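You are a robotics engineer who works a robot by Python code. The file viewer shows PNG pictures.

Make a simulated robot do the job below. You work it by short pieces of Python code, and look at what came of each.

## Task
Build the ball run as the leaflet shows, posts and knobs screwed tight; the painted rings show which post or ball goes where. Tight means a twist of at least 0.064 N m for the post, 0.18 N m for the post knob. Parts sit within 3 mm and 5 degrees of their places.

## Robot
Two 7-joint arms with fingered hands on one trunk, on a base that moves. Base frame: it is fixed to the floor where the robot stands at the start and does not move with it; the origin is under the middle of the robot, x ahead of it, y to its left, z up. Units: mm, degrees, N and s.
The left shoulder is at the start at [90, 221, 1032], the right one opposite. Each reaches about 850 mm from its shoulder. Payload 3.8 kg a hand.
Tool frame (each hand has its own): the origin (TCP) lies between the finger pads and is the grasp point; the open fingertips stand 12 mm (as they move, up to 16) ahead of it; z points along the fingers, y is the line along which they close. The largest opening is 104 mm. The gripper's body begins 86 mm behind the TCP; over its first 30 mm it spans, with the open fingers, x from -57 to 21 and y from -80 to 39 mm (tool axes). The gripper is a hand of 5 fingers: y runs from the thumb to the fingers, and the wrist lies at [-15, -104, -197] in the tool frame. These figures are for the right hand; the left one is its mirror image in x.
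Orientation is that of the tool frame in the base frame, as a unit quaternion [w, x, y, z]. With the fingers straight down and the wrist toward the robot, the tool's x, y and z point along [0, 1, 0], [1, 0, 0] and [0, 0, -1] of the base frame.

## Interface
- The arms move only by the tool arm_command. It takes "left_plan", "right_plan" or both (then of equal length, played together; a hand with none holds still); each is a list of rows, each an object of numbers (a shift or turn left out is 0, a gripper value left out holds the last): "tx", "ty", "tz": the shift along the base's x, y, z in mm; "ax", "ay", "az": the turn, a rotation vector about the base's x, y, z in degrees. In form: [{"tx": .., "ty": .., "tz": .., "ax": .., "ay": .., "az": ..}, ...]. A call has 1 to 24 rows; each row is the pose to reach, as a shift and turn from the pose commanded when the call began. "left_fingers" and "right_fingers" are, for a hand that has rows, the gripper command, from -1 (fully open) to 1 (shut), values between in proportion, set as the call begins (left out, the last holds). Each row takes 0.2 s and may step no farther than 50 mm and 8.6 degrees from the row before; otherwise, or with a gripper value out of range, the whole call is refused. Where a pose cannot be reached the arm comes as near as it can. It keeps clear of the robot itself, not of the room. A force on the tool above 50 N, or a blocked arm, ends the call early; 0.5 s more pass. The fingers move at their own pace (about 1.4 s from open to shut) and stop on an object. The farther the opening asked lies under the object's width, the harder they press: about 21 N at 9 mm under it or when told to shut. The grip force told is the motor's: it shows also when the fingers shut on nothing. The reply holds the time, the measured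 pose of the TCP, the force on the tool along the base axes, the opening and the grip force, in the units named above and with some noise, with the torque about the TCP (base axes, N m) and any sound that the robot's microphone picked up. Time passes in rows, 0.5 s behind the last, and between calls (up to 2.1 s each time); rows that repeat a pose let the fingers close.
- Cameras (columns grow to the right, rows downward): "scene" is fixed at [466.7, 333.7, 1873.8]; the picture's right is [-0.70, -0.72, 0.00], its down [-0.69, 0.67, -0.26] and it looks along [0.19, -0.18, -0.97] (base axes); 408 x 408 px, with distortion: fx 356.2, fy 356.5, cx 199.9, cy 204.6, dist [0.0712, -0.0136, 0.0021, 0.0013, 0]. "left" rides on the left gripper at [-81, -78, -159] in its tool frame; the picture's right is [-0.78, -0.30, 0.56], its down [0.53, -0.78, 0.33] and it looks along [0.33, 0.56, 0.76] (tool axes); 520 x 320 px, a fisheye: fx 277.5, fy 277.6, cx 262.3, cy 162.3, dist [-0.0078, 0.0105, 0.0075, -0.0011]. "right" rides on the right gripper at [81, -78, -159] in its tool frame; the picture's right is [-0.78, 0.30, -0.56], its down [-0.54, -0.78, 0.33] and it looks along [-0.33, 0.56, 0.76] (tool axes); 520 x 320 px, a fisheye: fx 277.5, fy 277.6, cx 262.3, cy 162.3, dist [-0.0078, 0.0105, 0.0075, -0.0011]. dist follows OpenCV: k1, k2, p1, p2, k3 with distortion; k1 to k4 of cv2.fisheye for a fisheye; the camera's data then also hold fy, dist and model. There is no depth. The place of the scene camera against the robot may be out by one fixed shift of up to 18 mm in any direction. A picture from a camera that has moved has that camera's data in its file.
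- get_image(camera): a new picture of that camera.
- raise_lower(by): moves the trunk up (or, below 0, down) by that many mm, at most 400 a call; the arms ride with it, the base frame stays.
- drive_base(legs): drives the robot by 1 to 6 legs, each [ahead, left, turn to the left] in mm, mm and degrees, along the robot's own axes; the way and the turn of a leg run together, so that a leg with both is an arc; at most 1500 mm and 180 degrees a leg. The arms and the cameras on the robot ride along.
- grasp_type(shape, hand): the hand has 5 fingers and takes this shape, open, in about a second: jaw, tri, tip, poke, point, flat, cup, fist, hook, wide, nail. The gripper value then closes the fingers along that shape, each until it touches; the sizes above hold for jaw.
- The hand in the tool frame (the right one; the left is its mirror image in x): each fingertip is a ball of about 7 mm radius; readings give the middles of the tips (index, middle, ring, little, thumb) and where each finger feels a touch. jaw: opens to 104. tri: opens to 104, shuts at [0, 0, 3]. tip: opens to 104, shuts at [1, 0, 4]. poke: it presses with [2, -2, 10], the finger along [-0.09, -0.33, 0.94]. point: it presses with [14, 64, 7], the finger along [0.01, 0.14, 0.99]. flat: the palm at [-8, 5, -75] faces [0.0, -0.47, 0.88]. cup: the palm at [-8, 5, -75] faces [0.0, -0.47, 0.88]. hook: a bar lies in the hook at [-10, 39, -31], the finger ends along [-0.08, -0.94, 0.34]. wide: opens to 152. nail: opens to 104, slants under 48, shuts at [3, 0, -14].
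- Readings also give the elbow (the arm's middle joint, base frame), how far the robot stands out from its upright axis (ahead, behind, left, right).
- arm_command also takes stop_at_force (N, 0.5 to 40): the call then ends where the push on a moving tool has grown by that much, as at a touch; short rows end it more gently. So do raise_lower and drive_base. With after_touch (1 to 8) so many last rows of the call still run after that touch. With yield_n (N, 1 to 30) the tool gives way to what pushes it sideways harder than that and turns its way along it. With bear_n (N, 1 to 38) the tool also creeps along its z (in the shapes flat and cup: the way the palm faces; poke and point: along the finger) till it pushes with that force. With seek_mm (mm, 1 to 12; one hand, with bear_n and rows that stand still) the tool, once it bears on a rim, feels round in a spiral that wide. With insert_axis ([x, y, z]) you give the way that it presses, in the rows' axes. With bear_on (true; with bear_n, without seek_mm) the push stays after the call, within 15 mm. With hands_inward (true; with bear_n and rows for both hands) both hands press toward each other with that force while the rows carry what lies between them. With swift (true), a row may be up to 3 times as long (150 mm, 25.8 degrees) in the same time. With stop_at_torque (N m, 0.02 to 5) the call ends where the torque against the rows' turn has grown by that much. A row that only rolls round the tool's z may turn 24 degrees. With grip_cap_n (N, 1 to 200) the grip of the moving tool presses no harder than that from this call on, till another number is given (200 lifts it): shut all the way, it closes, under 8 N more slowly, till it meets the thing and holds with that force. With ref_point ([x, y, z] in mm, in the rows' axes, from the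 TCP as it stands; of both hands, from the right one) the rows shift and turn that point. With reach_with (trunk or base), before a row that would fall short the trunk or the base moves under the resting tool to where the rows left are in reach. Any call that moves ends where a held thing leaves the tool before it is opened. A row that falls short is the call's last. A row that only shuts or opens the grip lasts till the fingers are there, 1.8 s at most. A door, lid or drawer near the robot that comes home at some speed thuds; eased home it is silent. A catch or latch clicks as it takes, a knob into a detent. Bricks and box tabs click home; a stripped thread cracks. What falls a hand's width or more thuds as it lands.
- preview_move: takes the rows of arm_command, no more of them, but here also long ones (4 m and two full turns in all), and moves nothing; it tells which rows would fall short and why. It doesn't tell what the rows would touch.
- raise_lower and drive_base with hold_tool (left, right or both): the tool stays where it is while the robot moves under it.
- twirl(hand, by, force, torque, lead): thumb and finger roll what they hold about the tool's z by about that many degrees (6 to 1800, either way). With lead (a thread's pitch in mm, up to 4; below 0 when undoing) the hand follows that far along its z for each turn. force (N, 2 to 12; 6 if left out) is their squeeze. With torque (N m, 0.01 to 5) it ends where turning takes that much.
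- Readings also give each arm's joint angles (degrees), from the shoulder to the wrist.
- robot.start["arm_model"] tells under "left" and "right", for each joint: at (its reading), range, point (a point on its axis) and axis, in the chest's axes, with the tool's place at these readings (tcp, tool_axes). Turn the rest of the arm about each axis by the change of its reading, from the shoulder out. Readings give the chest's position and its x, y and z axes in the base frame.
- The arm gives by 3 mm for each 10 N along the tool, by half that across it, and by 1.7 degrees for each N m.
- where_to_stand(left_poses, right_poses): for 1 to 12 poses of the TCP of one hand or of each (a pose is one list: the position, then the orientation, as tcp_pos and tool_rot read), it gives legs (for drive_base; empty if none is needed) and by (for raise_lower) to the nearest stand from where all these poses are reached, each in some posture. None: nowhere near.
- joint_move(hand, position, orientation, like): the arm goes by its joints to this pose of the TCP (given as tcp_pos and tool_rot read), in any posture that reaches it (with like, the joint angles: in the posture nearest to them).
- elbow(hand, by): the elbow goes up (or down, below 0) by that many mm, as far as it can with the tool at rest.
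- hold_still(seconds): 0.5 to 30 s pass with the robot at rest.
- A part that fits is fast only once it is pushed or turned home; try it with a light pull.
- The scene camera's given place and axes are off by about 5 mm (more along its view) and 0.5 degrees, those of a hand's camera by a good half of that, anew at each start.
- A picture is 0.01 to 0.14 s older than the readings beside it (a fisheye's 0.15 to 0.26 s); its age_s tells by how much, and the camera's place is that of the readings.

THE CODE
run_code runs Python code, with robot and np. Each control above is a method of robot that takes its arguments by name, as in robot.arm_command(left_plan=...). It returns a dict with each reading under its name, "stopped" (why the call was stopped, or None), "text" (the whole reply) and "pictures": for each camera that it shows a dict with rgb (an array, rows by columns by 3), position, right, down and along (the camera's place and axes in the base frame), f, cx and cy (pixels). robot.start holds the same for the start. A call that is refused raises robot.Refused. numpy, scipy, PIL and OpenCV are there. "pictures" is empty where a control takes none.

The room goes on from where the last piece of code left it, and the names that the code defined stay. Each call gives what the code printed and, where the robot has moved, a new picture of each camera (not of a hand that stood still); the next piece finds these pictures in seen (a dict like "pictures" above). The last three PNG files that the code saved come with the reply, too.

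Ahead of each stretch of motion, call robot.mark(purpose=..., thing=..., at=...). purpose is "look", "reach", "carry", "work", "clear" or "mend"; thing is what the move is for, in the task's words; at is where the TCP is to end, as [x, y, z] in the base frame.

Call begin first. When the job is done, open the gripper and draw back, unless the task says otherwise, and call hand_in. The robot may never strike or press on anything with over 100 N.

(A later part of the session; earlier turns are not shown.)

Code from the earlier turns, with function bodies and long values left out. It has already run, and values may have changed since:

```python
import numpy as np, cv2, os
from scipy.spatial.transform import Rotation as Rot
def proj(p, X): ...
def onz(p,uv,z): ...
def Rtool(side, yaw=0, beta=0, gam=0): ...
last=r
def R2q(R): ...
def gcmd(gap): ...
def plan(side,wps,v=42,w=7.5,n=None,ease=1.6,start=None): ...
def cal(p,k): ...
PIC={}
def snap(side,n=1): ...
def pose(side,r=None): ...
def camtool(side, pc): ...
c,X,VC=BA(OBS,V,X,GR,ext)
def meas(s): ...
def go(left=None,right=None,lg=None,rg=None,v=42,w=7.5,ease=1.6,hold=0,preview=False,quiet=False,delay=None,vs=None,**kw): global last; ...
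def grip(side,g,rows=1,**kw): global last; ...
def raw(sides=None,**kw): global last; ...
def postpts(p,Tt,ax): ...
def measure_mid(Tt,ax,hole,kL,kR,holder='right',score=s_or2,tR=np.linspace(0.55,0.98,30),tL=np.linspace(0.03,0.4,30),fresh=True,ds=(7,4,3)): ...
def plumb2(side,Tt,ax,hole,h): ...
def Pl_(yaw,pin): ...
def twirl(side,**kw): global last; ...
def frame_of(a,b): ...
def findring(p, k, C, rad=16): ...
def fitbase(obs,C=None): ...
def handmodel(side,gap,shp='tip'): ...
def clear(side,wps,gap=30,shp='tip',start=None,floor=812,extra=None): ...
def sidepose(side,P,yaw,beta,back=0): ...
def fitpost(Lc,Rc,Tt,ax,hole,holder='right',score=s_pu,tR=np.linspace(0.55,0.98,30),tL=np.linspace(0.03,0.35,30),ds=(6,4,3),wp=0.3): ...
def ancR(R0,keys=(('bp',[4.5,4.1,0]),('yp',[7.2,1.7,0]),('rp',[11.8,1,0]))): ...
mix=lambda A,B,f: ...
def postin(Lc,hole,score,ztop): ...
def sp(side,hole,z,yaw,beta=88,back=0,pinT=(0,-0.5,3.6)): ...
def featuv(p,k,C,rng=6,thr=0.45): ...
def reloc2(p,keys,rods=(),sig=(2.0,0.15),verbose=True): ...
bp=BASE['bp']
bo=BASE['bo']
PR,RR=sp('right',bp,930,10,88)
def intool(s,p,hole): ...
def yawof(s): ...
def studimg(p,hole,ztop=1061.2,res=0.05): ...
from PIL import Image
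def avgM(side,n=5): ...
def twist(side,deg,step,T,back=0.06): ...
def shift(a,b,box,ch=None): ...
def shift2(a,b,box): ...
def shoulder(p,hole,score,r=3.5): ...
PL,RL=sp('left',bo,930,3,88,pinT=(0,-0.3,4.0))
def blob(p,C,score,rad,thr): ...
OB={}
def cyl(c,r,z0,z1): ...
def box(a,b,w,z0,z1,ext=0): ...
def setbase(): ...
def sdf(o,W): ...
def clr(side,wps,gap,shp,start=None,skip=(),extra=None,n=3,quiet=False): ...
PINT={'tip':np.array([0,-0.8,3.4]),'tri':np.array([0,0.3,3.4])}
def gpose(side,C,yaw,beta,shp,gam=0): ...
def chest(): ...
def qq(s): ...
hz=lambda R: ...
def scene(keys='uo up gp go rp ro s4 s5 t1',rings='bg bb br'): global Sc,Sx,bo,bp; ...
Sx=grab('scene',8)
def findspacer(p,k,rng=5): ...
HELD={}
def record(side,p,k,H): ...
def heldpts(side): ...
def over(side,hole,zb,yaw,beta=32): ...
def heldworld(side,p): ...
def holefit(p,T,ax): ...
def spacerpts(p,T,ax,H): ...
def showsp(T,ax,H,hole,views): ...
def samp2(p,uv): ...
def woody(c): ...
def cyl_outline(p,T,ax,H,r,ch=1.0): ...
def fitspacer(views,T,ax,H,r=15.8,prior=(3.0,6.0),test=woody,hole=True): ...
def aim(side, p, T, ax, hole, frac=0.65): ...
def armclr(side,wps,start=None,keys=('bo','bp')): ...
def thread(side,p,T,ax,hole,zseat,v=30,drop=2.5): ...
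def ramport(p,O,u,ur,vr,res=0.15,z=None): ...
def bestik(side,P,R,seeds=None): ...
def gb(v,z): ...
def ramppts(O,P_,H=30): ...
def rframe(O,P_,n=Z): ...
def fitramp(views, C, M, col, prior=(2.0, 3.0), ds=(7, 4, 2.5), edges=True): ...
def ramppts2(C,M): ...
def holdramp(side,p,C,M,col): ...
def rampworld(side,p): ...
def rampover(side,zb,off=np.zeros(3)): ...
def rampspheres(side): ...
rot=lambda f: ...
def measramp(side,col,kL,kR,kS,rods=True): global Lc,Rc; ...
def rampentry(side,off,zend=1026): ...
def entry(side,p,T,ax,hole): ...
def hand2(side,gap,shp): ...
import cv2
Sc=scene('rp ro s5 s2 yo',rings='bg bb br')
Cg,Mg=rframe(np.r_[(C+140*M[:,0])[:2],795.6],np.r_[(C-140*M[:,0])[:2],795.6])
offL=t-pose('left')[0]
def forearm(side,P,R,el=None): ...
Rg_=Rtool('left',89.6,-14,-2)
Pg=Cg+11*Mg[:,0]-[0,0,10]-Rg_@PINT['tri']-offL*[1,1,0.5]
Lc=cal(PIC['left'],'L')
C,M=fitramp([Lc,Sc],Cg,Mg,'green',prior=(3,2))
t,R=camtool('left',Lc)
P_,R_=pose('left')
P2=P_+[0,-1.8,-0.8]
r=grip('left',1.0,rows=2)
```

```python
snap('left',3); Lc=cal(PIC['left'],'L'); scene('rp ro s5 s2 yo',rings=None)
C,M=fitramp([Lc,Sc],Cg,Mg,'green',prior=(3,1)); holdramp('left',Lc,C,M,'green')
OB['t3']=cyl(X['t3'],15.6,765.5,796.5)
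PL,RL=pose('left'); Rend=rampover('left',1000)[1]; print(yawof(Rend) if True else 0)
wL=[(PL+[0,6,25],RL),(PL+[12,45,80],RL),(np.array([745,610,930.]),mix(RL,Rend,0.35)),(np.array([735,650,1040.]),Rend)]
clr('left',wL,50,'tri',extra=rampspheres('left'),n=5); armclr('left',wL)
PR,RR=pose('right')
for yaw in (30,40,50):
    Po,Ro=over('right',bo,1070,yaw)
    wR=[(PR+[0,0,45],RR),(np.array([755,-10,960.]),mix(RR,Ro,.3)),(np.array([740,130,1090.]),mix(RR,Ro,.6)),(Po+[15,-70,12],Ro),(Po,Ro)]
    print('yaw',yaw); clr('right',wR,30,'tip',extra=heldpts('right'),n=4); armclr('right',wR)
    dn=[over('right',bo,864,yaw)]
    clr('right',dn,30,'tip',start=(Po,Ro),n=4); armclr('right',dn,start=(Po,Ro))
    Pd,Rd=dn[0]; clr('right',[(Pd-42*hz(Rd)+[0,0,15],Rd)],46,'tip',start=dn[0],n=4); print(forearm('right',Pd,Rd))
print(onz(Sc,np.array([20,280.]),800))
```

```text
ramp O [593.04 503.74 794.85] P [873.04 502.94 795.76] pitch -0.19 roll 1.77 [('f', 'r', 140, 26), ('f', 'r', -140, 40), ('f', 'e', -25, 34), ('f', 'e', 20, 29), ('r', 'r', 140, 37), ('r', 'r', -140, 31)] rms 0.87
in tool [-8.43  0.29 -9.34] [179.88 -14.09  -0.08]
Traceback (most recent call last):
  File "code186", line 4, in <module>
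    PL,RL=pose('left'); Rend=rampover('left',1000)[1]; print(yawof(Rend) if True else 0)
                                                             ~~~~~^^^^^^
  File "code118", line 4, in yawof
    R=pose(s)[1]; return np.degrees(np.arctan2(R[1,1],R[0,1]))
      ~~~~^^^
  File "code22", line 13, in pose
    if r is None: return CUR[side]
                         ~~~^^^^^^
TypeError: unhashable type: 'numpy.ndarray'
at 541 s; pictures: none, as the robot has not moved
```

```python
t,R=camtool('left',Lc); Mfit0=R.T@M; Cfit0=R.T@(C-t)
Cf,Mf=rframe(np.r_[(C+140*M[:,0])[:2],795.6],np.r_[(C-140*M[:,0])[:2],795.6]); Mf=Rot.from_rotvec(Mf[:,0]*np.radians(0.4)).as_matrix()@Mf
print('roll',np.degrees(Mf[2,1]))
holdramp('left',Lc,Cf,Mf,'green'); HG0=dict(HELD['left'])
PL,RL=pose('left'); Rend=rampover('left',1000)[1]
wL=[(PL+[0,6,25],RL),(PL+[12,45,80],RL),(np.array([745,610,930.]),mix(RL,Rend,0.35)),(np.array([735,650,1040.]),Rend)]
clr('left',wL,50,'tri',extra=rampspheres('left'),n=5); armclr('left',wL)
PR,RR=pose('right')
for yaw in (30,40,50):
    Po,Ro=over('right',bo,1070,yaw)
    wR=[(PR+[0,0,45],RR),(np.array([755,-10,960.]),mix(RR,Ro,.3)),(np.array([740,130,1090.]),mix(RR,Ro,.6)),(Po+[15,-70,12],Ro),(Po,Ro)]
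    print('yaw',yaw); clr('right',wR,30,'tip',extra=heldpts('right'),n=4); armclr('right',wR)
    dn=[over('right',bo,864,yaw)]
    clr('right',dn,30,'tip',start=(Po,Ro),n=4); armclr('right',dn,start=(Po,Ro))
    Pd,Rd=dn[0]; clr('right',[(Pd-42*hz(Rd)+[0,0,15],Rd)],46,'tip',start=dn[0],n=4); print(forearm('right',Pd,Rd))
print(onz(Sc,np.array([20,280.]),800))
```

```text
roll 0.3999967507554405
in tool [-8.36  0.28 -9.62] [178.52 -13.91  -0.08]
left mat -0 @0.00 [-156, 12, -31] | t3 1 @0.00 [60, -10, 23] | bo 22 @0.00 [15, -104, -197] | base 35 @0.00 [0, -39, -11] | blue 48 @0.00 [15, -55, -132]
left forearm 4 bo 0.0 joint margin 8 ik err 0.0
yaw 30
right mat -1 @0.00 [-3, -1, 9] | bo 6 @1.00 [-3, -1, 9] | red 16 @0.00 [-45, 26, -45] | s4 17 @0.00 [-40, 6, -44]
right forearm 115 bp 1.0 joint margin 28 ik err 0.0
right bo 6 @0.14 [0, -22, 3] | blue 15 @1.00 [0, 22, 4] | sp2 46 @1.00 [0, 22, 4] | bp 65 @0.94 [-15, -104, -197]
right forearm 36 bp 0.82 joint margin 27 ik err 0.0
right bo 13 @0.00 [-9, 12, -27] | blue 15 @0.00 [0, 30, 4] | bp 27 @1.00 [-15, -104, -197] | sp2 47 @0.00 [0, -30, 3]
(np.float64(149.9), array([ 644.,  233., 1047.]), array([ 644.,  233., 1047.]), array([471., -43., 993.]), 31, array([ 77.,   8., -68.,  78.,  65., -55.,  43.]))
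yaw 40
right mat -1 @0.00 [-3, -1, 9] | bo 6 @1.00 [-3, -1, 9] | red 16 @0.00 [-45, 26, -45] | s4 17 @0.00 [-40, 6, -44]
right forearm 107 bp 1.0 joint margin 25 ik err 0.0
right bo 6 @0.14 [0, -22, 3] | blue 15 @1.00 [0, 22, 4] | sp2 46 @1.00 [0, 22, 4] | bp 61 @0.94 [-15, -104, -197]
right forearm 21 bp 0.82 joint margin 24 ik err 0.0
right bo 13 @0.00 [-9, 12, -27] | blue 15 @0.00 [0, 30, 4] | bp 35 @1.00 [-15, -104, -197] | sp2 47 @0.00 [0, -30, 3]
(np.float64(149.9), array([ 671.,  230., 1047.]), array([ 671.,  230., 1047.]), array([473., -29., 999.]), 29, array([ 78.,   6., -66.,  70.,  76., -56.,  25.]))
yaw 50
right mat -1 @0.00 [-3, -1, 9] | bo 6 @1.00 [-3, -1, 9] | red 16 @0.00 [-45, 26, -45] | s4 17 @0.00 [-40, 6, -44]
right forearm 104 bp 0.98 joint margin 20 ik err 0.0
right bo 6 @0.14 [0, -22, 3] | blue 15 @1.00 [0, 22, 4] | sp2 46 @1.00 [0, 22, 4] | bp 68 @0.94 [-15, -104, -197]
right forearm 13 bp 0.82 joint margin 19 ik err 0.0
right bo 13 @0.00 [-9, 12, -27] | blue 15 @0.00 [0, 30, 4] | sp2 47 @0.00 [0, -30, 3] | bp 57 @1.00 [-15, -104, -197]
(np.float64(149.9), array([ 698.,  232., 1047.]), array([ 698.,  232., 1047.]), array([ 475.,   -7., 1006.]), 24, array([ 79.,   1., -64.,  60.,  86., -61.,   7.]))
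[871.97 669.28 800.  ]
at 541 s; pictures: none, as the robot has not moved
```

```python
Po,Ro=over('right',bo,1070,30)
wR=[(PR+[0,0,45],RR),(np.array([755,-10,960.]),mix(RR,Ro,.3)),(np.array([740,130,1090.]),mix(RR,Ro,.6)),(Po+[15,-70,12],Ro),(Po,Ro)]
robot.mark(purpose='carry',thing='short spacer',at=Po.round().tolist())
r=go(left=wL,right=wR,vs={'left':(28,6),'right':(42,7.5)},hold=2)
snap('right',3); snap('left',3); scene('rp ro s5 s2 yo',rings=None)
Image.fromarray(cv2.resize(PIC['right']['rgb'].astype(np.uint8),None,fx=2.4,fy=2.4,interpolation=cv2.INTER_CUBIC)).save('a.png')
Image.fromarray(cv2.resize(PIC['left']['rgb'].astype(np.uint8),None,fx=2.4,fy=2.4,interpolation=cv2.INTER_CUBIC)).save('b.png')
Image.fromarray(cv2.resize(Sx['rgb'].astype(np.uint8),None,fx=2.6,fy=2.6,interpolation=cv2.INTER_CUBIC)).save('c.png')
```

```text
stopped: None | clock 546.0
  left [734.8, 647.2, 1040.5] [-0.094, 0.714, 0.69, 0.079] F [0.3, 0.3, -2.2] M [-0.05, -0.03, -0.01] gap 45.0 grip 14.9 
     q [118.6, 69.1, -91.8, 84.4, 75.4, -73.0, 9.4] elbow [325.0, 684.7, 1143.0]
  right [673.7, 384.8, 1091.3] [-0.24, 0.479, 0.833, 0.136] F [-0.5, 0.1, 0.2] M [0.01, 0.03, 0.03] gap 23.7 grip 7.9 
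     q [100.8, 5.4, -64.1, 72.5, 81.5, -67.8, 46.2] elbow [497.9, -18.2, 1116.1]
   > left_mean force: [-0.4, -0.14, -1.71]
   > left_touch: [[-9.2, 25.8, 4.7], [7.9, 25.6, 4.4], -, -, [0.8, -23.7, 2.6]]
   > right_mean force: [-0.24, -0.13, -0.27]
   > right_touch: [[0.0, 12.8, 4.8], -, -, -, [1.2, -14.9, 3.1]]
   > left joints allow a turn about the tool's z of: [70.0, -130.0]
   > right joints allow a turn about the tool's z of: [70.0, -80.0]
  at left [ 734.75  649.3  1040.06] err [-0.25 -0.7   0.06] [ 0.08 -0.04  0.06]
  at right [ 674.45  385.71 1092.72] err [-0.29 -0.24 -0.43] [ 0.03 -0.01  0.14]
at 546 s; pictures: scene, right, left, a.png, b.png, c.png
```

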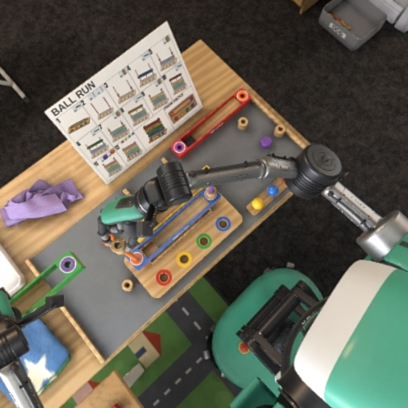

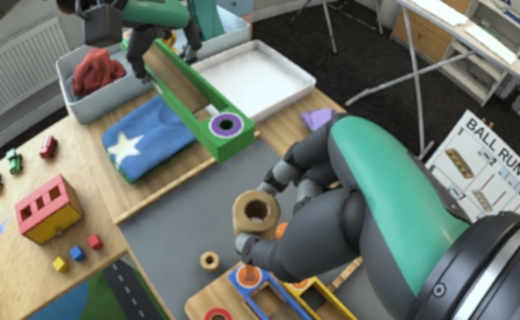

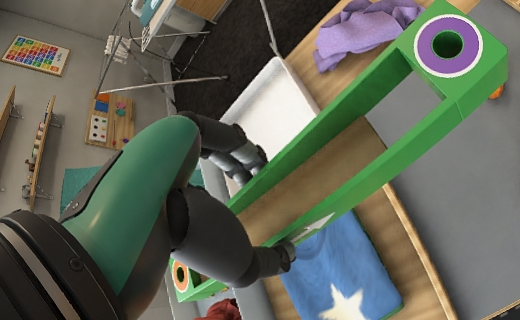

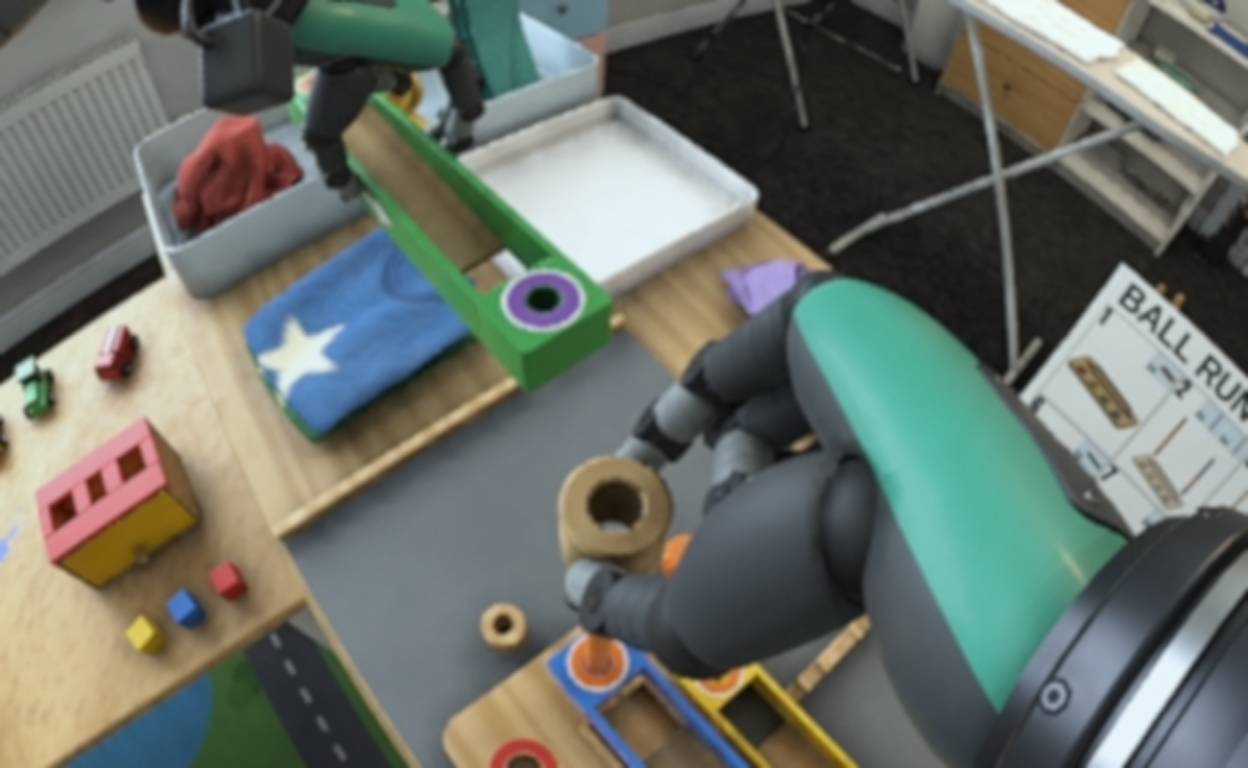

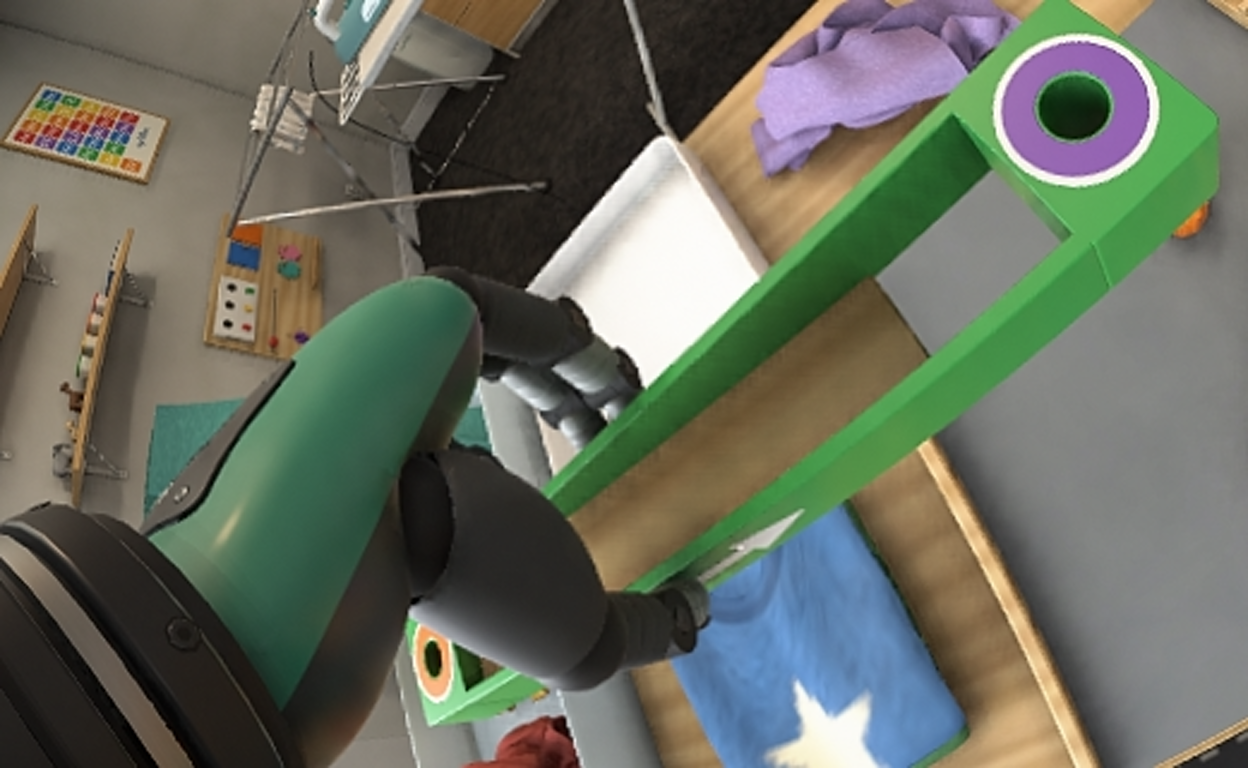

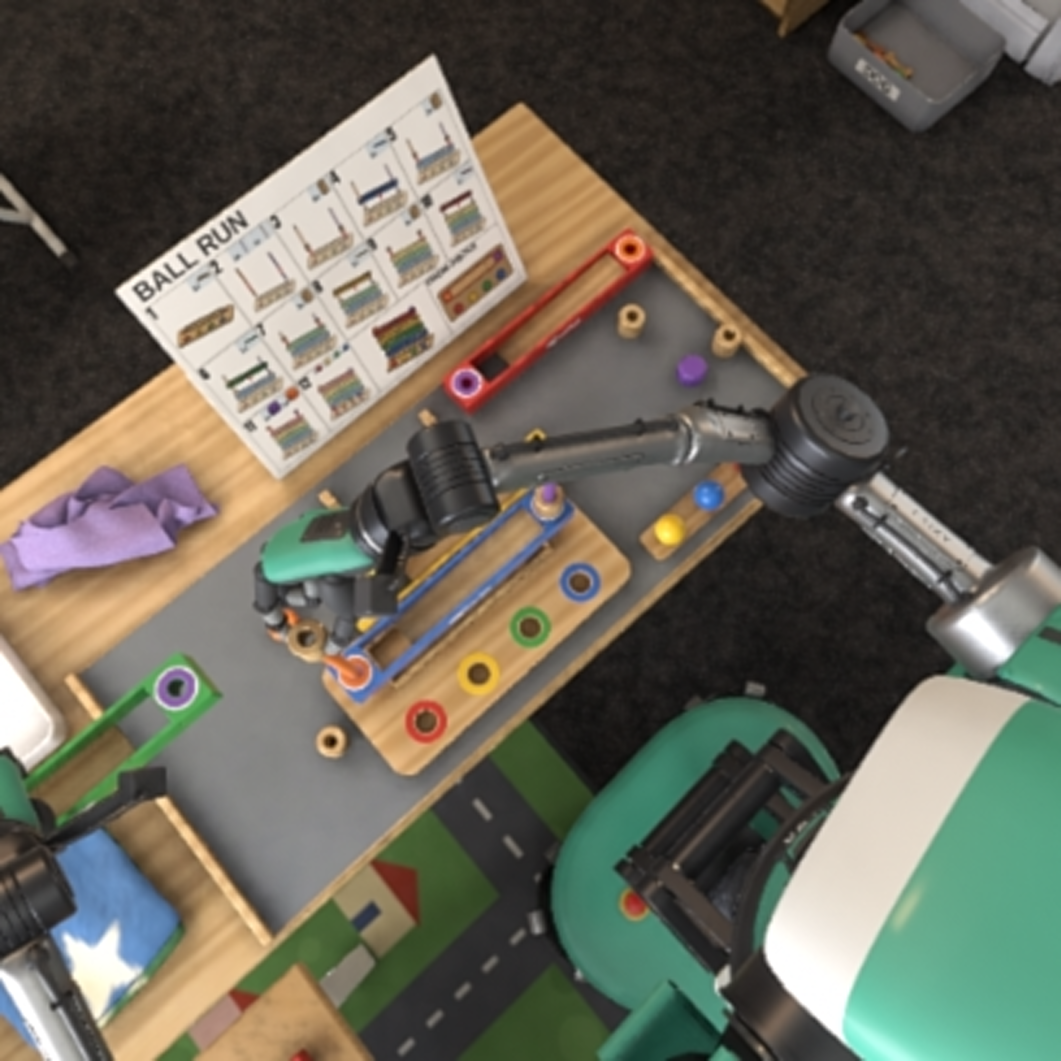

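```python
scene('rp ro s5 s4 t3',rings='bg bb br')
X['Lo']=np.r_[bo[:2],861.5]; X['Lp']=np.r_[bp[:2],861.5]
f=findspacer(Sc,'t3')
Rc=reloc2(cal(PIC['right'],'R'),'Lo t3 br',sig=(1.2,0.12))
T,ax=heldworld('right',Rc); print(T,ax)
T,ax=fitspacer([Rc,Sc],T,ax,31); showsp(T,ax,31,bo,[Rc])
print('bottom - post',(T-ax*31-bo)[:2])
```

```text
   bg [0.71 0.28] 0.15 48
   bb [0.46 0.16] 0.1 48
   br [0.75 0.1 ] 0.19 48
base moved [ 0.65  0.09 -0.06] rms 0.04 bo [673.26 387.17 787.24] bp [664.09 107.36 787.26] yaw -1.88
t3 seen off by (array([0.1, 0.4, 0. ]), np.float64(7.1), np.float64(0.1), 48)
reloc2 ['Lo', 't3'] [] x [ 0.43  1.46 -0.23 -0.06  0.1   0.02] rms 0.86 px [0.27 0.24]
[ 671.67  385.34 1100.04] [-0.  0.  1.]
top [ 671.73  385.1  1101.98] tilt [1.03 1.46] bottom [ 671.18  384.31 1071.  ] r 16.0 [(40, True), (39, True)] rms 0.84
bottom - post [-2.09 -2.86]
at 546 s; pictures: a.png
```

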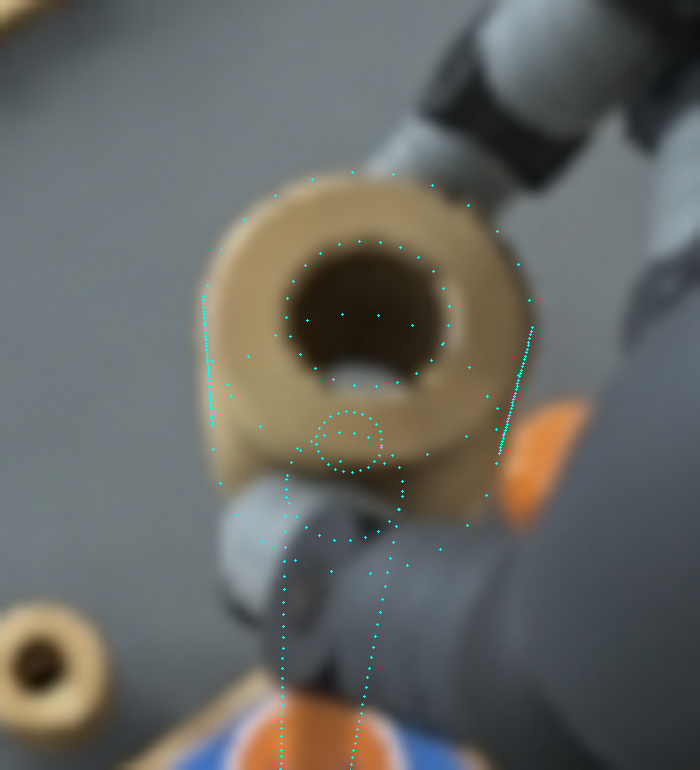

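```python
robot.mark(purpose='carry',thing='short spacer',at=[674,387,885])
at=entry('right',Rc,T,ax,bo); print(at is not None, last['right_force'], last.get('right_touch'))
```

```text
stopped: None | clock 548.1
  right [674.3, 387.4, 1055.2] [-0.241, 0.476, 0.833, 0.145] F [-0.3, -0.8, 0.7] M [-0.03, 0.01, 0.0] gap 23.8 grip 8.6 
     q [96.1, 7.1, -65.6, 76.3, 78.4, -63.8, 47.1] elbow [498.5, -29.3, 1091.6]
   > left_touch: [[-8.9, 26.6, 4.0], [7.7, 25.7, 4.1], -, -, [0.3, -23.7, 3.1]]
   > right_touch: [[-0.2, 12.7, 4.2], -, -, -, [0.9, -16.6, 2.5]]
   > right joints allow a turn about the tool's z of: [80.0, -80.0]
  at right [ 675.38  387.87 1054.72] err [-0.91 -0.23 -0.02] [0.01 0.15 0.07]
True [-0.3, -0.8, 0.7] [[-0.2, 12.7, 4.2], None, None, None, [0.9, -16.6, 2.5]]
at 548 s; pictures: scene, right
```

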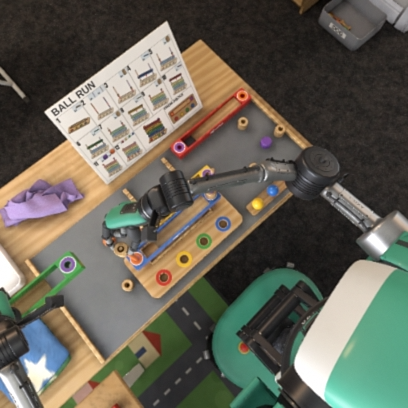

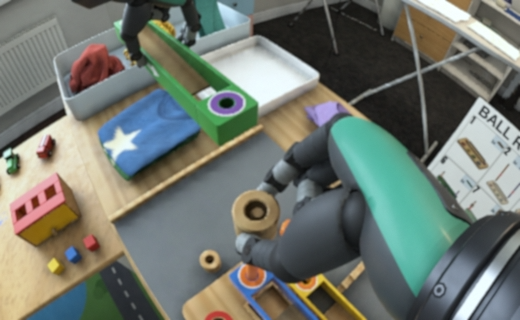

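```python
r=go(right=[at(1005,15),at(864,15)],v=26,hold=1)
print(r.get('right_touch'))
Pd,Rd=pose('right')
OB['sp2']=cyl(bo,16,787,892.5)
Pg,Rg=gpose('right',X['s2']-[0,0,11],10,32,'tip')
wR=[(Pd-42*hz(Rd)+[0,0,22],Rd),(np.array([635,325,985.]),Rd),(np.array([595,170,1020.]),mix(Rd,Rg,.4)),(np.array([605,10,950.]),mix(Rd,Rg,.8)),(Pg+[0,0,38],Rg)]
clr('right',wR,46,'tip',n=5); armclr('right',wR)
clr('right',[(Pg,Rg)],46,'tip',start=wR[-1],skip=('s2',),n=4)
snap('left',3); Lc=cal(PIC['left'],'L'); snap('right',3)
C,M=fitramp([Lc],*rampworld('left',Lc),'green',prior=(4,6),ds=(10,7,4,2.5)); t,R=camtool('left',Lc); print(R.T@(C-t),np.degrees(Rot.from_matrix(R.T@M).as_euler('xyz')))
im=np.array(Image.fromarray(Lc['rgb']).resize((1300,800),Image.BICUBIC))
for u in (proj(Lc,np.vstack([ramppts2(C,M)]))+0.5)*2.5: cv2.circle(im,(int(u[0]),int(u[1])),1,(0,255,255),-1)
Image.fromarray(im).save('a.png')
```

```text
stopped: None | clock 550.3
  right [675.1, 389.0, 886.3] [-0.24, 0.479, 0.831, 0.147] F [-2.0, -1.1, -0.3] M [0.01, 0.04, 0.04] gap 23.9 grip 7.8 
     q [81.3, 10.5, -75.2, 78.9, 68.9, -48.6, 45.9] elbow [483.8, -44.3, 1012.4]
   > left_touch: [[-9.0, 25.5, 4.1], [7.9, 25.1, 4.3], -, -, [-0.8, -23.5, 3.5]]
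   > right_touch: [[0.4, 12.7, 4.0], -, -, -, [-0.4, -15.4, 3.4]]
   > right joints allow a turn about the tool's z of: [90.0, -70.0]
  at right [675.77 388.2  886.03] err [-0.44  0.15  0.29] [ 0.05  0.1  -0.14]
[[0.4, 12.7, 4.0], None, None, None, [-0.4, -15.4, 3.4]]
right bp -4 @0.48 [-49, 28, -72] | sp2 4 @0.00 [0, -30, 3] | bo 12 @0.00 [-9, 12, -27] | blue 14 @0.00 [0, -30, 3] | s2 23 @1.00 [0, -30, 3]
right forearm 9 bp 0.07 joint margin 19 ik err 0.0
right mat 12 @1.00 [0, 30, 4] | kp 16 @1.00 [-45, 26, -45] | rack 36 @1.00 [0, -37, -11] | ball_r 38 @1.00 [3, -42, -40]
ramp O [ 738.7   777.22 1044.34] P [ 731.61  497.32 1046.39] pitch -0.42 roll -0.35 [('f', 'r', 140, 33), ('f', 'r', -140, 40), ('f', 'e', -25, 32), ('f', 'e', 20, 30)] rms 0.7
[-8.93  0.7  -9.  ] [178.35 -14.49  -0.29]
at 550 s; pictures: scene, right, a.png
```

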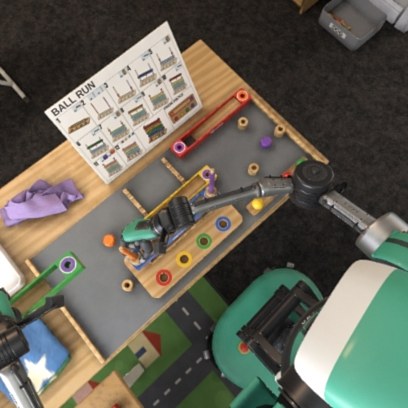

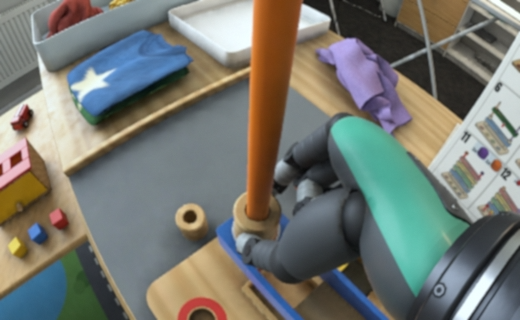

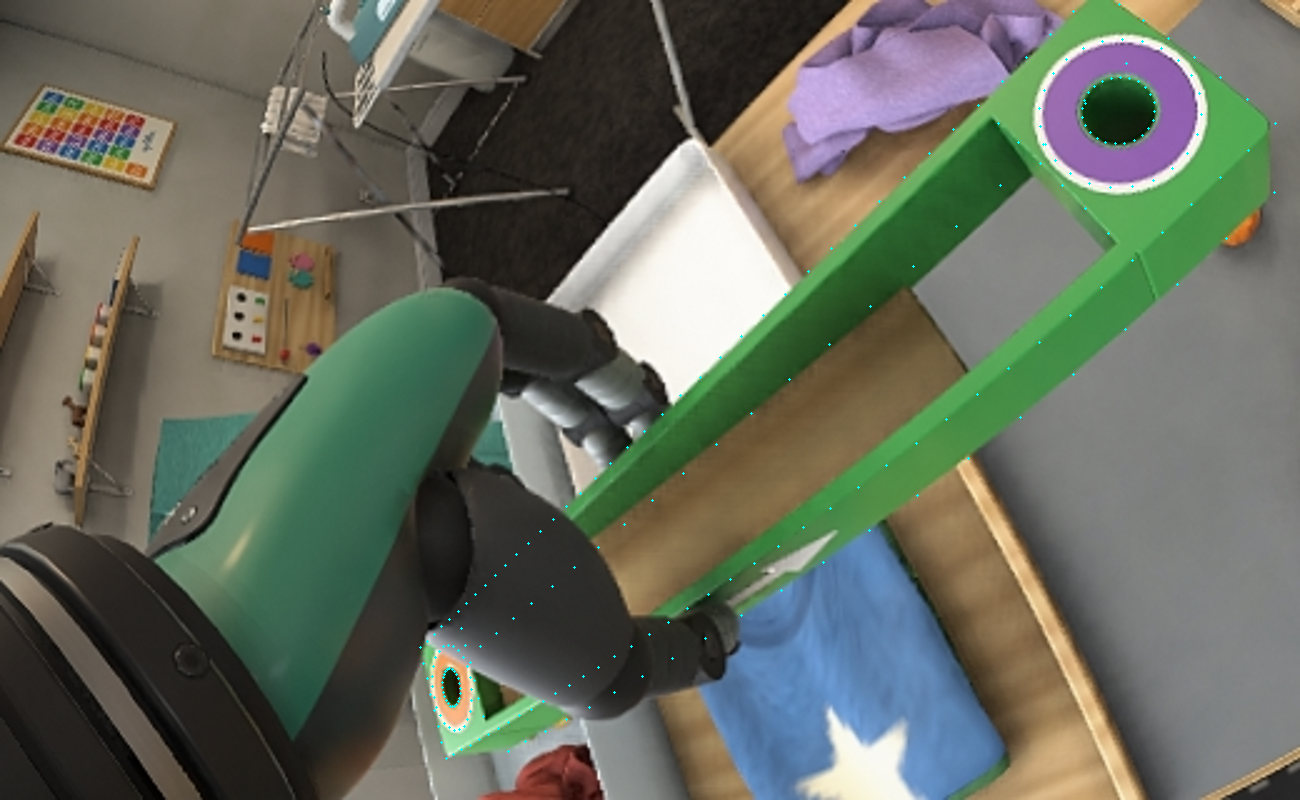

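```python
holdramp('left',Lc,C,M,'green')
wR=[(Pd-14*hz(Rd)+[0,0,35],Rd),(Pd-45*hz(Rd)+[0,0,125],Rd),(np.array([610,215,1090.]),mix(Rd,Rg,.3)),(np.array([600,50,1020.]),mix(Rd,Rg,.7)),(Pg+[-12,12,100],Rg),(Pg+[0,0,38],Rg)]
clr('right',wR,46,'tip',n=5); armclr('right',wR)
PL,RL=pose('left'); Ph,Rh=rampover('left',1071)
wL=[(np.array([715,560,1105.]),mix(RL,Rh,.5)),(Ph+[5,60,12],Rh),(Ph,Rh)]
clr('left',wL,50,'tri',extra=rampspheres('left'),n=4); armclr('left',wL)
print(len(plan('right',wR,42,7.5)),len(plan('left',wL,30,6)))
sR=plan('right',wR,42,7.5); sL=plan('left',wL,30,6)
for i in range(0,len(sR),2): print(i,sR[i][0].round())
for i in range(0,len(sL),2): print(i,sL[i][0].round())
print(forearm('left',*rampover('left',893)))
```

```text
in tool [-8.93  0.7  -9.  ] [178.35 -14.49  -0.29]
right bp -6 @0.59 [0, 50, -22] | sp2 4 @0.00 [0, -30, 3] | bo 12 @0.00 [-9, 12, -27] | blue 14 @0.00 [0, -30, 3] | s2 23 @1.00 [0, -30, 3]
right forearm 24 bp 0.09 joint margin 20 ik err 0.0
left bp 9 @1.00 [-156, -9, -31] | bo 9 @1.00 [131, 11, 42] | sp2 155 @0.00 [-156, -9, -31] | blue 176 @0.00 [-156, -9, -31]
left forearm 212 bo 0.65 joint margin 18 ik err 0.0
19 16
0 [678. 384. 899.]
2 [691. 360. 974.]
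4 [ 675.  315. 1031.]
6 [ 635.  253. 1068.]
8 [ 608.  184. 1077.]
10 [ 603.  107. 1044.]
12 [ 604.   37. 1004.]
14 [621. -15. 940.]
16 [637. -60. 874.]
18 [646. -69. 826.]
0 [ 733.  642. 1045.]
2 [ 723.  598. 1077.]
4 [ 713.  549. 1105.]
6 [ 703.  492. 1105.]
8 [ 693.  435. 1106.]
10 [ 684.  378. 1106.]
12 [ 674.  321. 1107.]
14 [ 669.  267. 1096.]
(np.float64(157.2), array([ 532.,  332., 1124.]), array([ 569.,  227., 1114.]), array([ 461.,  537., 1144.]), 28, array([109.,  31., -98., 108.,  59., -87.,  72.]))
at 550 s; pictures: none, as the robot has not moved
```

```python
wR=[(Pd-14*hz(Rd)+[0,0,35],Rd),(Pd-45*hz(Rd)+[-5,0,120],Rd),(np.array([585,230,1070.]),mix(Rd,Rg,.3)),(np.array([565,70,1000.]),mix(Rd,Rg,.7)),(Pg+[-25,15,95],Rg),(Pg+[0,0,38],Rg)]
c=clr('right',wR,46,'tip',n=5); a=armclr('right',wR)
ok=all(d>10 or k=='sp2' for d,k,_,_ in c) and a>15
if ok:
    robot.mark(purpose='clear',thing='short spacer',at=wR[1][0].round().tolist())
    grip('right',gcmd(46),rows=1)
    robot.mark(purpose='reach',thing='short spacer',at=Pg.round().tolist())
    r=go(left=wL,right=wR,vs={'left':(30,6),'right':(42,7.5)},delay={'left':6},hold=2)
    snap('right',3); scene('rp ro s5 s4 t3',rings=None); Rc=cal(PIC['right'],'R'); f=findspacer(Rc,'s2')
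    Image.fromarray(cv2.resize(Sx['rgb'][80:340,60:320].astype(np.uint8),None,fx=4,fy=4,interpolation=cv2.INTER_CUBIC)).save('c.png')
```

```text
right sp2 4 @0.00 [0, -30, 3] | bo 12 @0.00 [-9, 12, -27] | blue 14 @0.00 [0, -30, 3] | bp 20 @0.51 [-49, 28, -72] | s2 23 @1.00 [0, -30, 3]
right forearm 25 bp 0.09 joint margin 12 ik err 0.0
stopped: None | clock 552.0
  right [674.8, 387.9, 887.0] [-0.239, 0.479, 0.832, 0.148] F [-0.1, -0.4, -0.8] M [-0.02, 0.0, 0.0] gap 46.0 grip 0.0 
     q [81.4, 10.5, -75.2, 78.8, 68.8, -48.6, 46.0] elbow [482.2, -42.0, 1014.4]
   > left_mean force: [-0.08, -0.15, -1.32]
   > left_touch: [[-8.4, 26.4, 3.4], [8.2, 26.1, 3.7], -, -, [0.2, -24.8, 2.2]]
   > right_mean force: [-0.65, -0.36, 0.17]
   > right joints allow a turn about the tool's z of: [90.0, -70.0]
   tips [[0.7, 30.2, 4.7], [-9.1, -2.6, -46.1], [-24.5, -6.9, -56.0], [-36.2, -8.4, -63.3], [0.2, -31.0, 3.2]]
stopped: None | clock 557.6
  left [667.0, 259.3, 1093.4] [-0.098, 0.716, 0.687, 0.079] F [-0.3, -0.2, -1.7] M [0.01, 0.0, -0.05] gap 44.2 grip 14.8 
     q [126.4, 28.4, -88.0, 97.7, 76.7, -97.0, 58.7] elbow [445.9, 535.5, 1221.4]
  right [645.7, -70.9, 824.4] [-0.212, 0.617, 0.736, 0.177] F [0.6, -0.4, 0.3] M [0.01, 0.01, 0.01] gap 46.0 grip 0.1 
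     q [57.1, 81.1, -61.7, 106.4, 105.5, -34.8, 10.2] elbow [266.3, -303.6, 1064.0]
   > left_mean force: [0.02, 0.04, -1.71]
   > left_touch: [[-8.6, 25.9, 4.1], [9.2, 25.5, 4.4], -, -, [1.0, -23.6, 2.5]]
   > right_mean force: [0.01, 0.26, -0.17]
   > left joints allow a turn about the tool's z of: [120.0, -90.0]
   > right joints allow a turn about the tool's z of: [180.0, -160.0]
  at left [ 667.89  259.05 1094.59] err [-0.29  0.86  0.05] [-0.08  0.05  0.01]
  at right [645.9  -69.65 825.21] err [ 0.   -0.42 -1.14] [0.04 0.03 0.03]
s2 seen off by (array([-1.6,  0.6,  0. ]), np.float64(7.3), np.float64(0.1), 48)
at 558 s; pictures: scene, right, left, c.png
```

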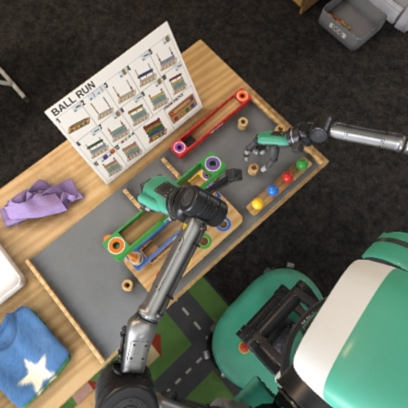

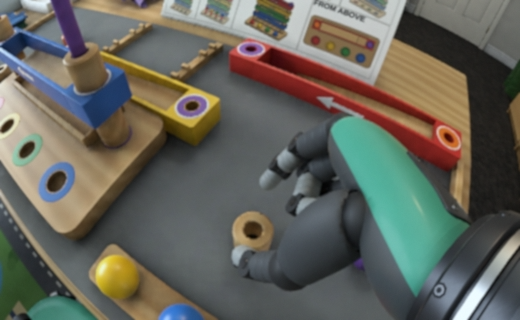

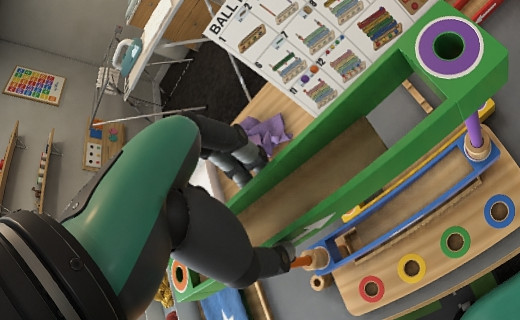

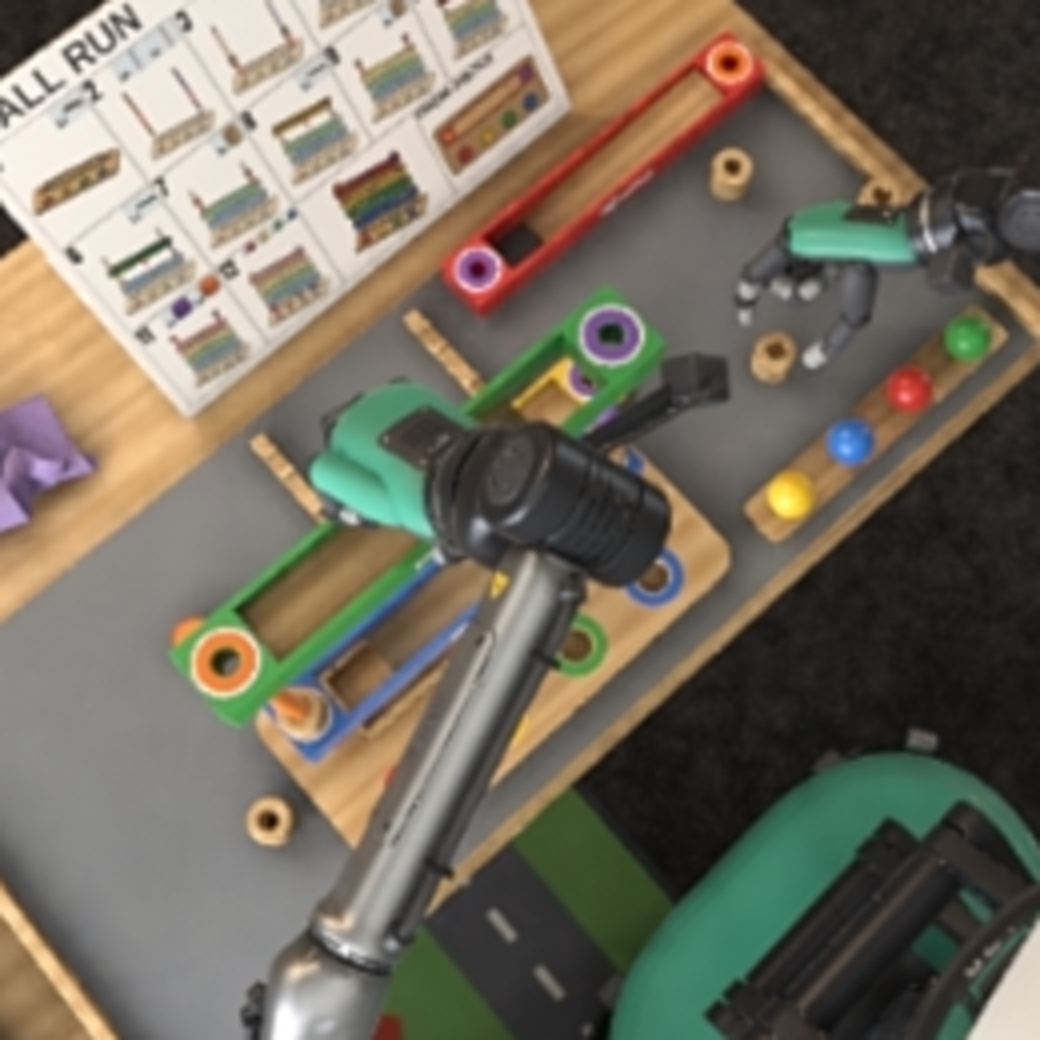

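```python
offR=camtool('right',Rc)[0]-pose('right')[0]; print(offR)
X['s2']=f['C'].copy(); Pg,Rg=gpose('right',X['s2']-[0,0,11],10,32,'tip'); Pg=Pg-offR*[1,1,0]
robot.mark(purpose='reach',thing='short spacer',at=Pg.round().tolist())
r=go(right=[(Pg,Rg)],v=20,hold=1)
r=grip('right',1.0,rows=1); print(r.get('right_touch'))
snap('right',3); Rc=cal(PIC['right'],'R'); record('right',Rc,'s2',31)
tt=r.get('right_touch')
if tt and tt[0] and tt[4]:
    PR,RR=pose('right'); Pw,Rw=over('right',np.array([655,-15.]),1070,10)
    wR=[(PR+[0,0,45],RR),(Pw,Rw)]; c=clr('right',wR,30,'tip',extra=heldpts('right'),n=4)
    robot.mark(purpose='carry',thing='short spacer',at=Pw.round().tolist())
    r=go(right=wR,hold=2)
    C,M,off=measramp('left','green','br by bg bb t3','bb bg yp rp','rp ro s4 t3')
```

```text
[ 0.14  0.06 -1.56]
stopped: None | clock 558.9
  right [646.7, -68.1, 789.1] [-0.208, 0.617, 0.738, 0.179] F [-0.1, -0.3, 1.1] M [-0.01, -0.02, -0.02] gap 46.0 grip 0.1 
     q [56.2, 78.5, -66.4, 103.2, 106.0, -30.1, 6.1] elbow [274.3, -300.7, 1057.1]
   > left_touch: [[-9.1, 25.8, 3.8], [8.5, 26.6, 2.9], -, -, [0.4, -24.3, 2.3]]
   > right joints allow a turn about the tool's z of: [0.0, 0.0]
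  at right [645.3  -68.56 788.59] err [1.13 0.12 0.24] [-0.04 -0.21  0.03]
stopped: None | clock 560.2
  right [646.5, -68.4, 789.0] [-0.208, 0.617, 0.738, 0.179] F [0.4, 1.1, -0.1] M [0.02, 0.03, 0.0] gap 26.2 grip 8.0 
     q [56.2, 78.5, -66.4, 103.3, 105.9, -30.1, 6.2] elbow [274.3, -300.7, 1057.1]
   > left_mean force: [0.07, 0.07, -1.65]
   > left_touch: [[-9.0, 25.8, 4.4], [8.8, 27.4, 4.3], -, -, [-0.2, -24.4, 2.3]]
   > right_mean force: [0.03, 0.04, 0.29]
   > right_touch: [[-0.4, 12.5, 3.9], -, -, -, [1.3, -15.8, 3.5]]
   > right joints allow a turn about the tool's z of: [0.0, 0.0]
   tips [[0.2, 17.7, 4.6], [-7.5, -3.3, -48.9], [-24.9, -6.3, -58.0], [-37.0, -7.9, -62.5], [0.4, -21.8, 2.5]]
[[-0.4, 12.5, 3.9], None, None, None, [1.3, -15.8, 3.5]]
right s2 top in tool [ 5.92 -0.32 -5.54] moved [2.43 0.11 0.  ] 7.73 0.1
right mat -3 @0.00 [-3, 0, 9] | kp 17 @0.00 [-45, 26, -45] | ball_r 41 @0.00 [3, -38, -40] | rack 43 @0.00 [0, -29, -11]
stopped: None | clock 562.5
  right [655.6, -17.0, 1091.7] [-0.209, 0.618, 0.737, 0.179] F [-0.5, 0.2, -0.6] M [0.05, -0.01, 0.03] gap 25.7 grip 8.0 
     q [88.5, 70.2, -50.2, 106.9, 100.6, -71.4, 37.8] elbow [325.8, -285.0, 1099.0]
   > left_mean force: [0.06, -0.05, -1.69]
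   > left_touch: [[-8.1, 25.7, 4.6], [9.4, 26.0, 4.0], -, -, [0.2, -24.0, 3.3]]
   > right_mean force: [0.58, 0.11, 0.35]
   > right_touch: [[0.7, 14.2, 3.9], -, -, -, [0.7, -15.4, 3.0]]
   > right joints allow a turn about the tool's z of: [140.0, -110.0]
  at right [ 655.37  -16.69 1092.47] err [-0.36  0.33 -0.7 ] [0.03 0.02 0.  ]
reloc2 ['br', 'by', 'bg', 'bb', 't3'] [] x [-0.98 -0.15  0.11 -0.   -0.06  0.01] rms 0.57 px [0.03 0.42 0.08 0.1  0.09]
reloc2 ['bb', 'bg', 'yp', 'rp'] [] x [ 0.71  0.07  1.1   0.05  0.06 -0.06] rms 0.66 px [0.06 0.07 0.29 0.22]
ramp O [ 671.32  387.66 1105.01] P [ 665.39  107.84 1097.03] pitch 1.63 roll 1.01 [('f', 'r', 140, 39), ('f', 'r', -140, 40), ('f', 'e', -25, 33), ('f', 'e', 20, 30), ('f', 'r', -140, 40), ('f', 'e', -25, 38), ('f', 'e', 20, 17), ('r', 'r', 140, 25), ('r', 'r', -140, 24)] rms 0.79
in tool [-9.21  0.98 -8.41] [179.48 -12.72  -0.98]
off [-0.05 -0.38  0.53] | hole bottoms - posts: O [ -2.4   1.4 287.8] P [  0.8   1.3 279.8]
at 563 s; pictures: scene, right, a.png, b.png
```

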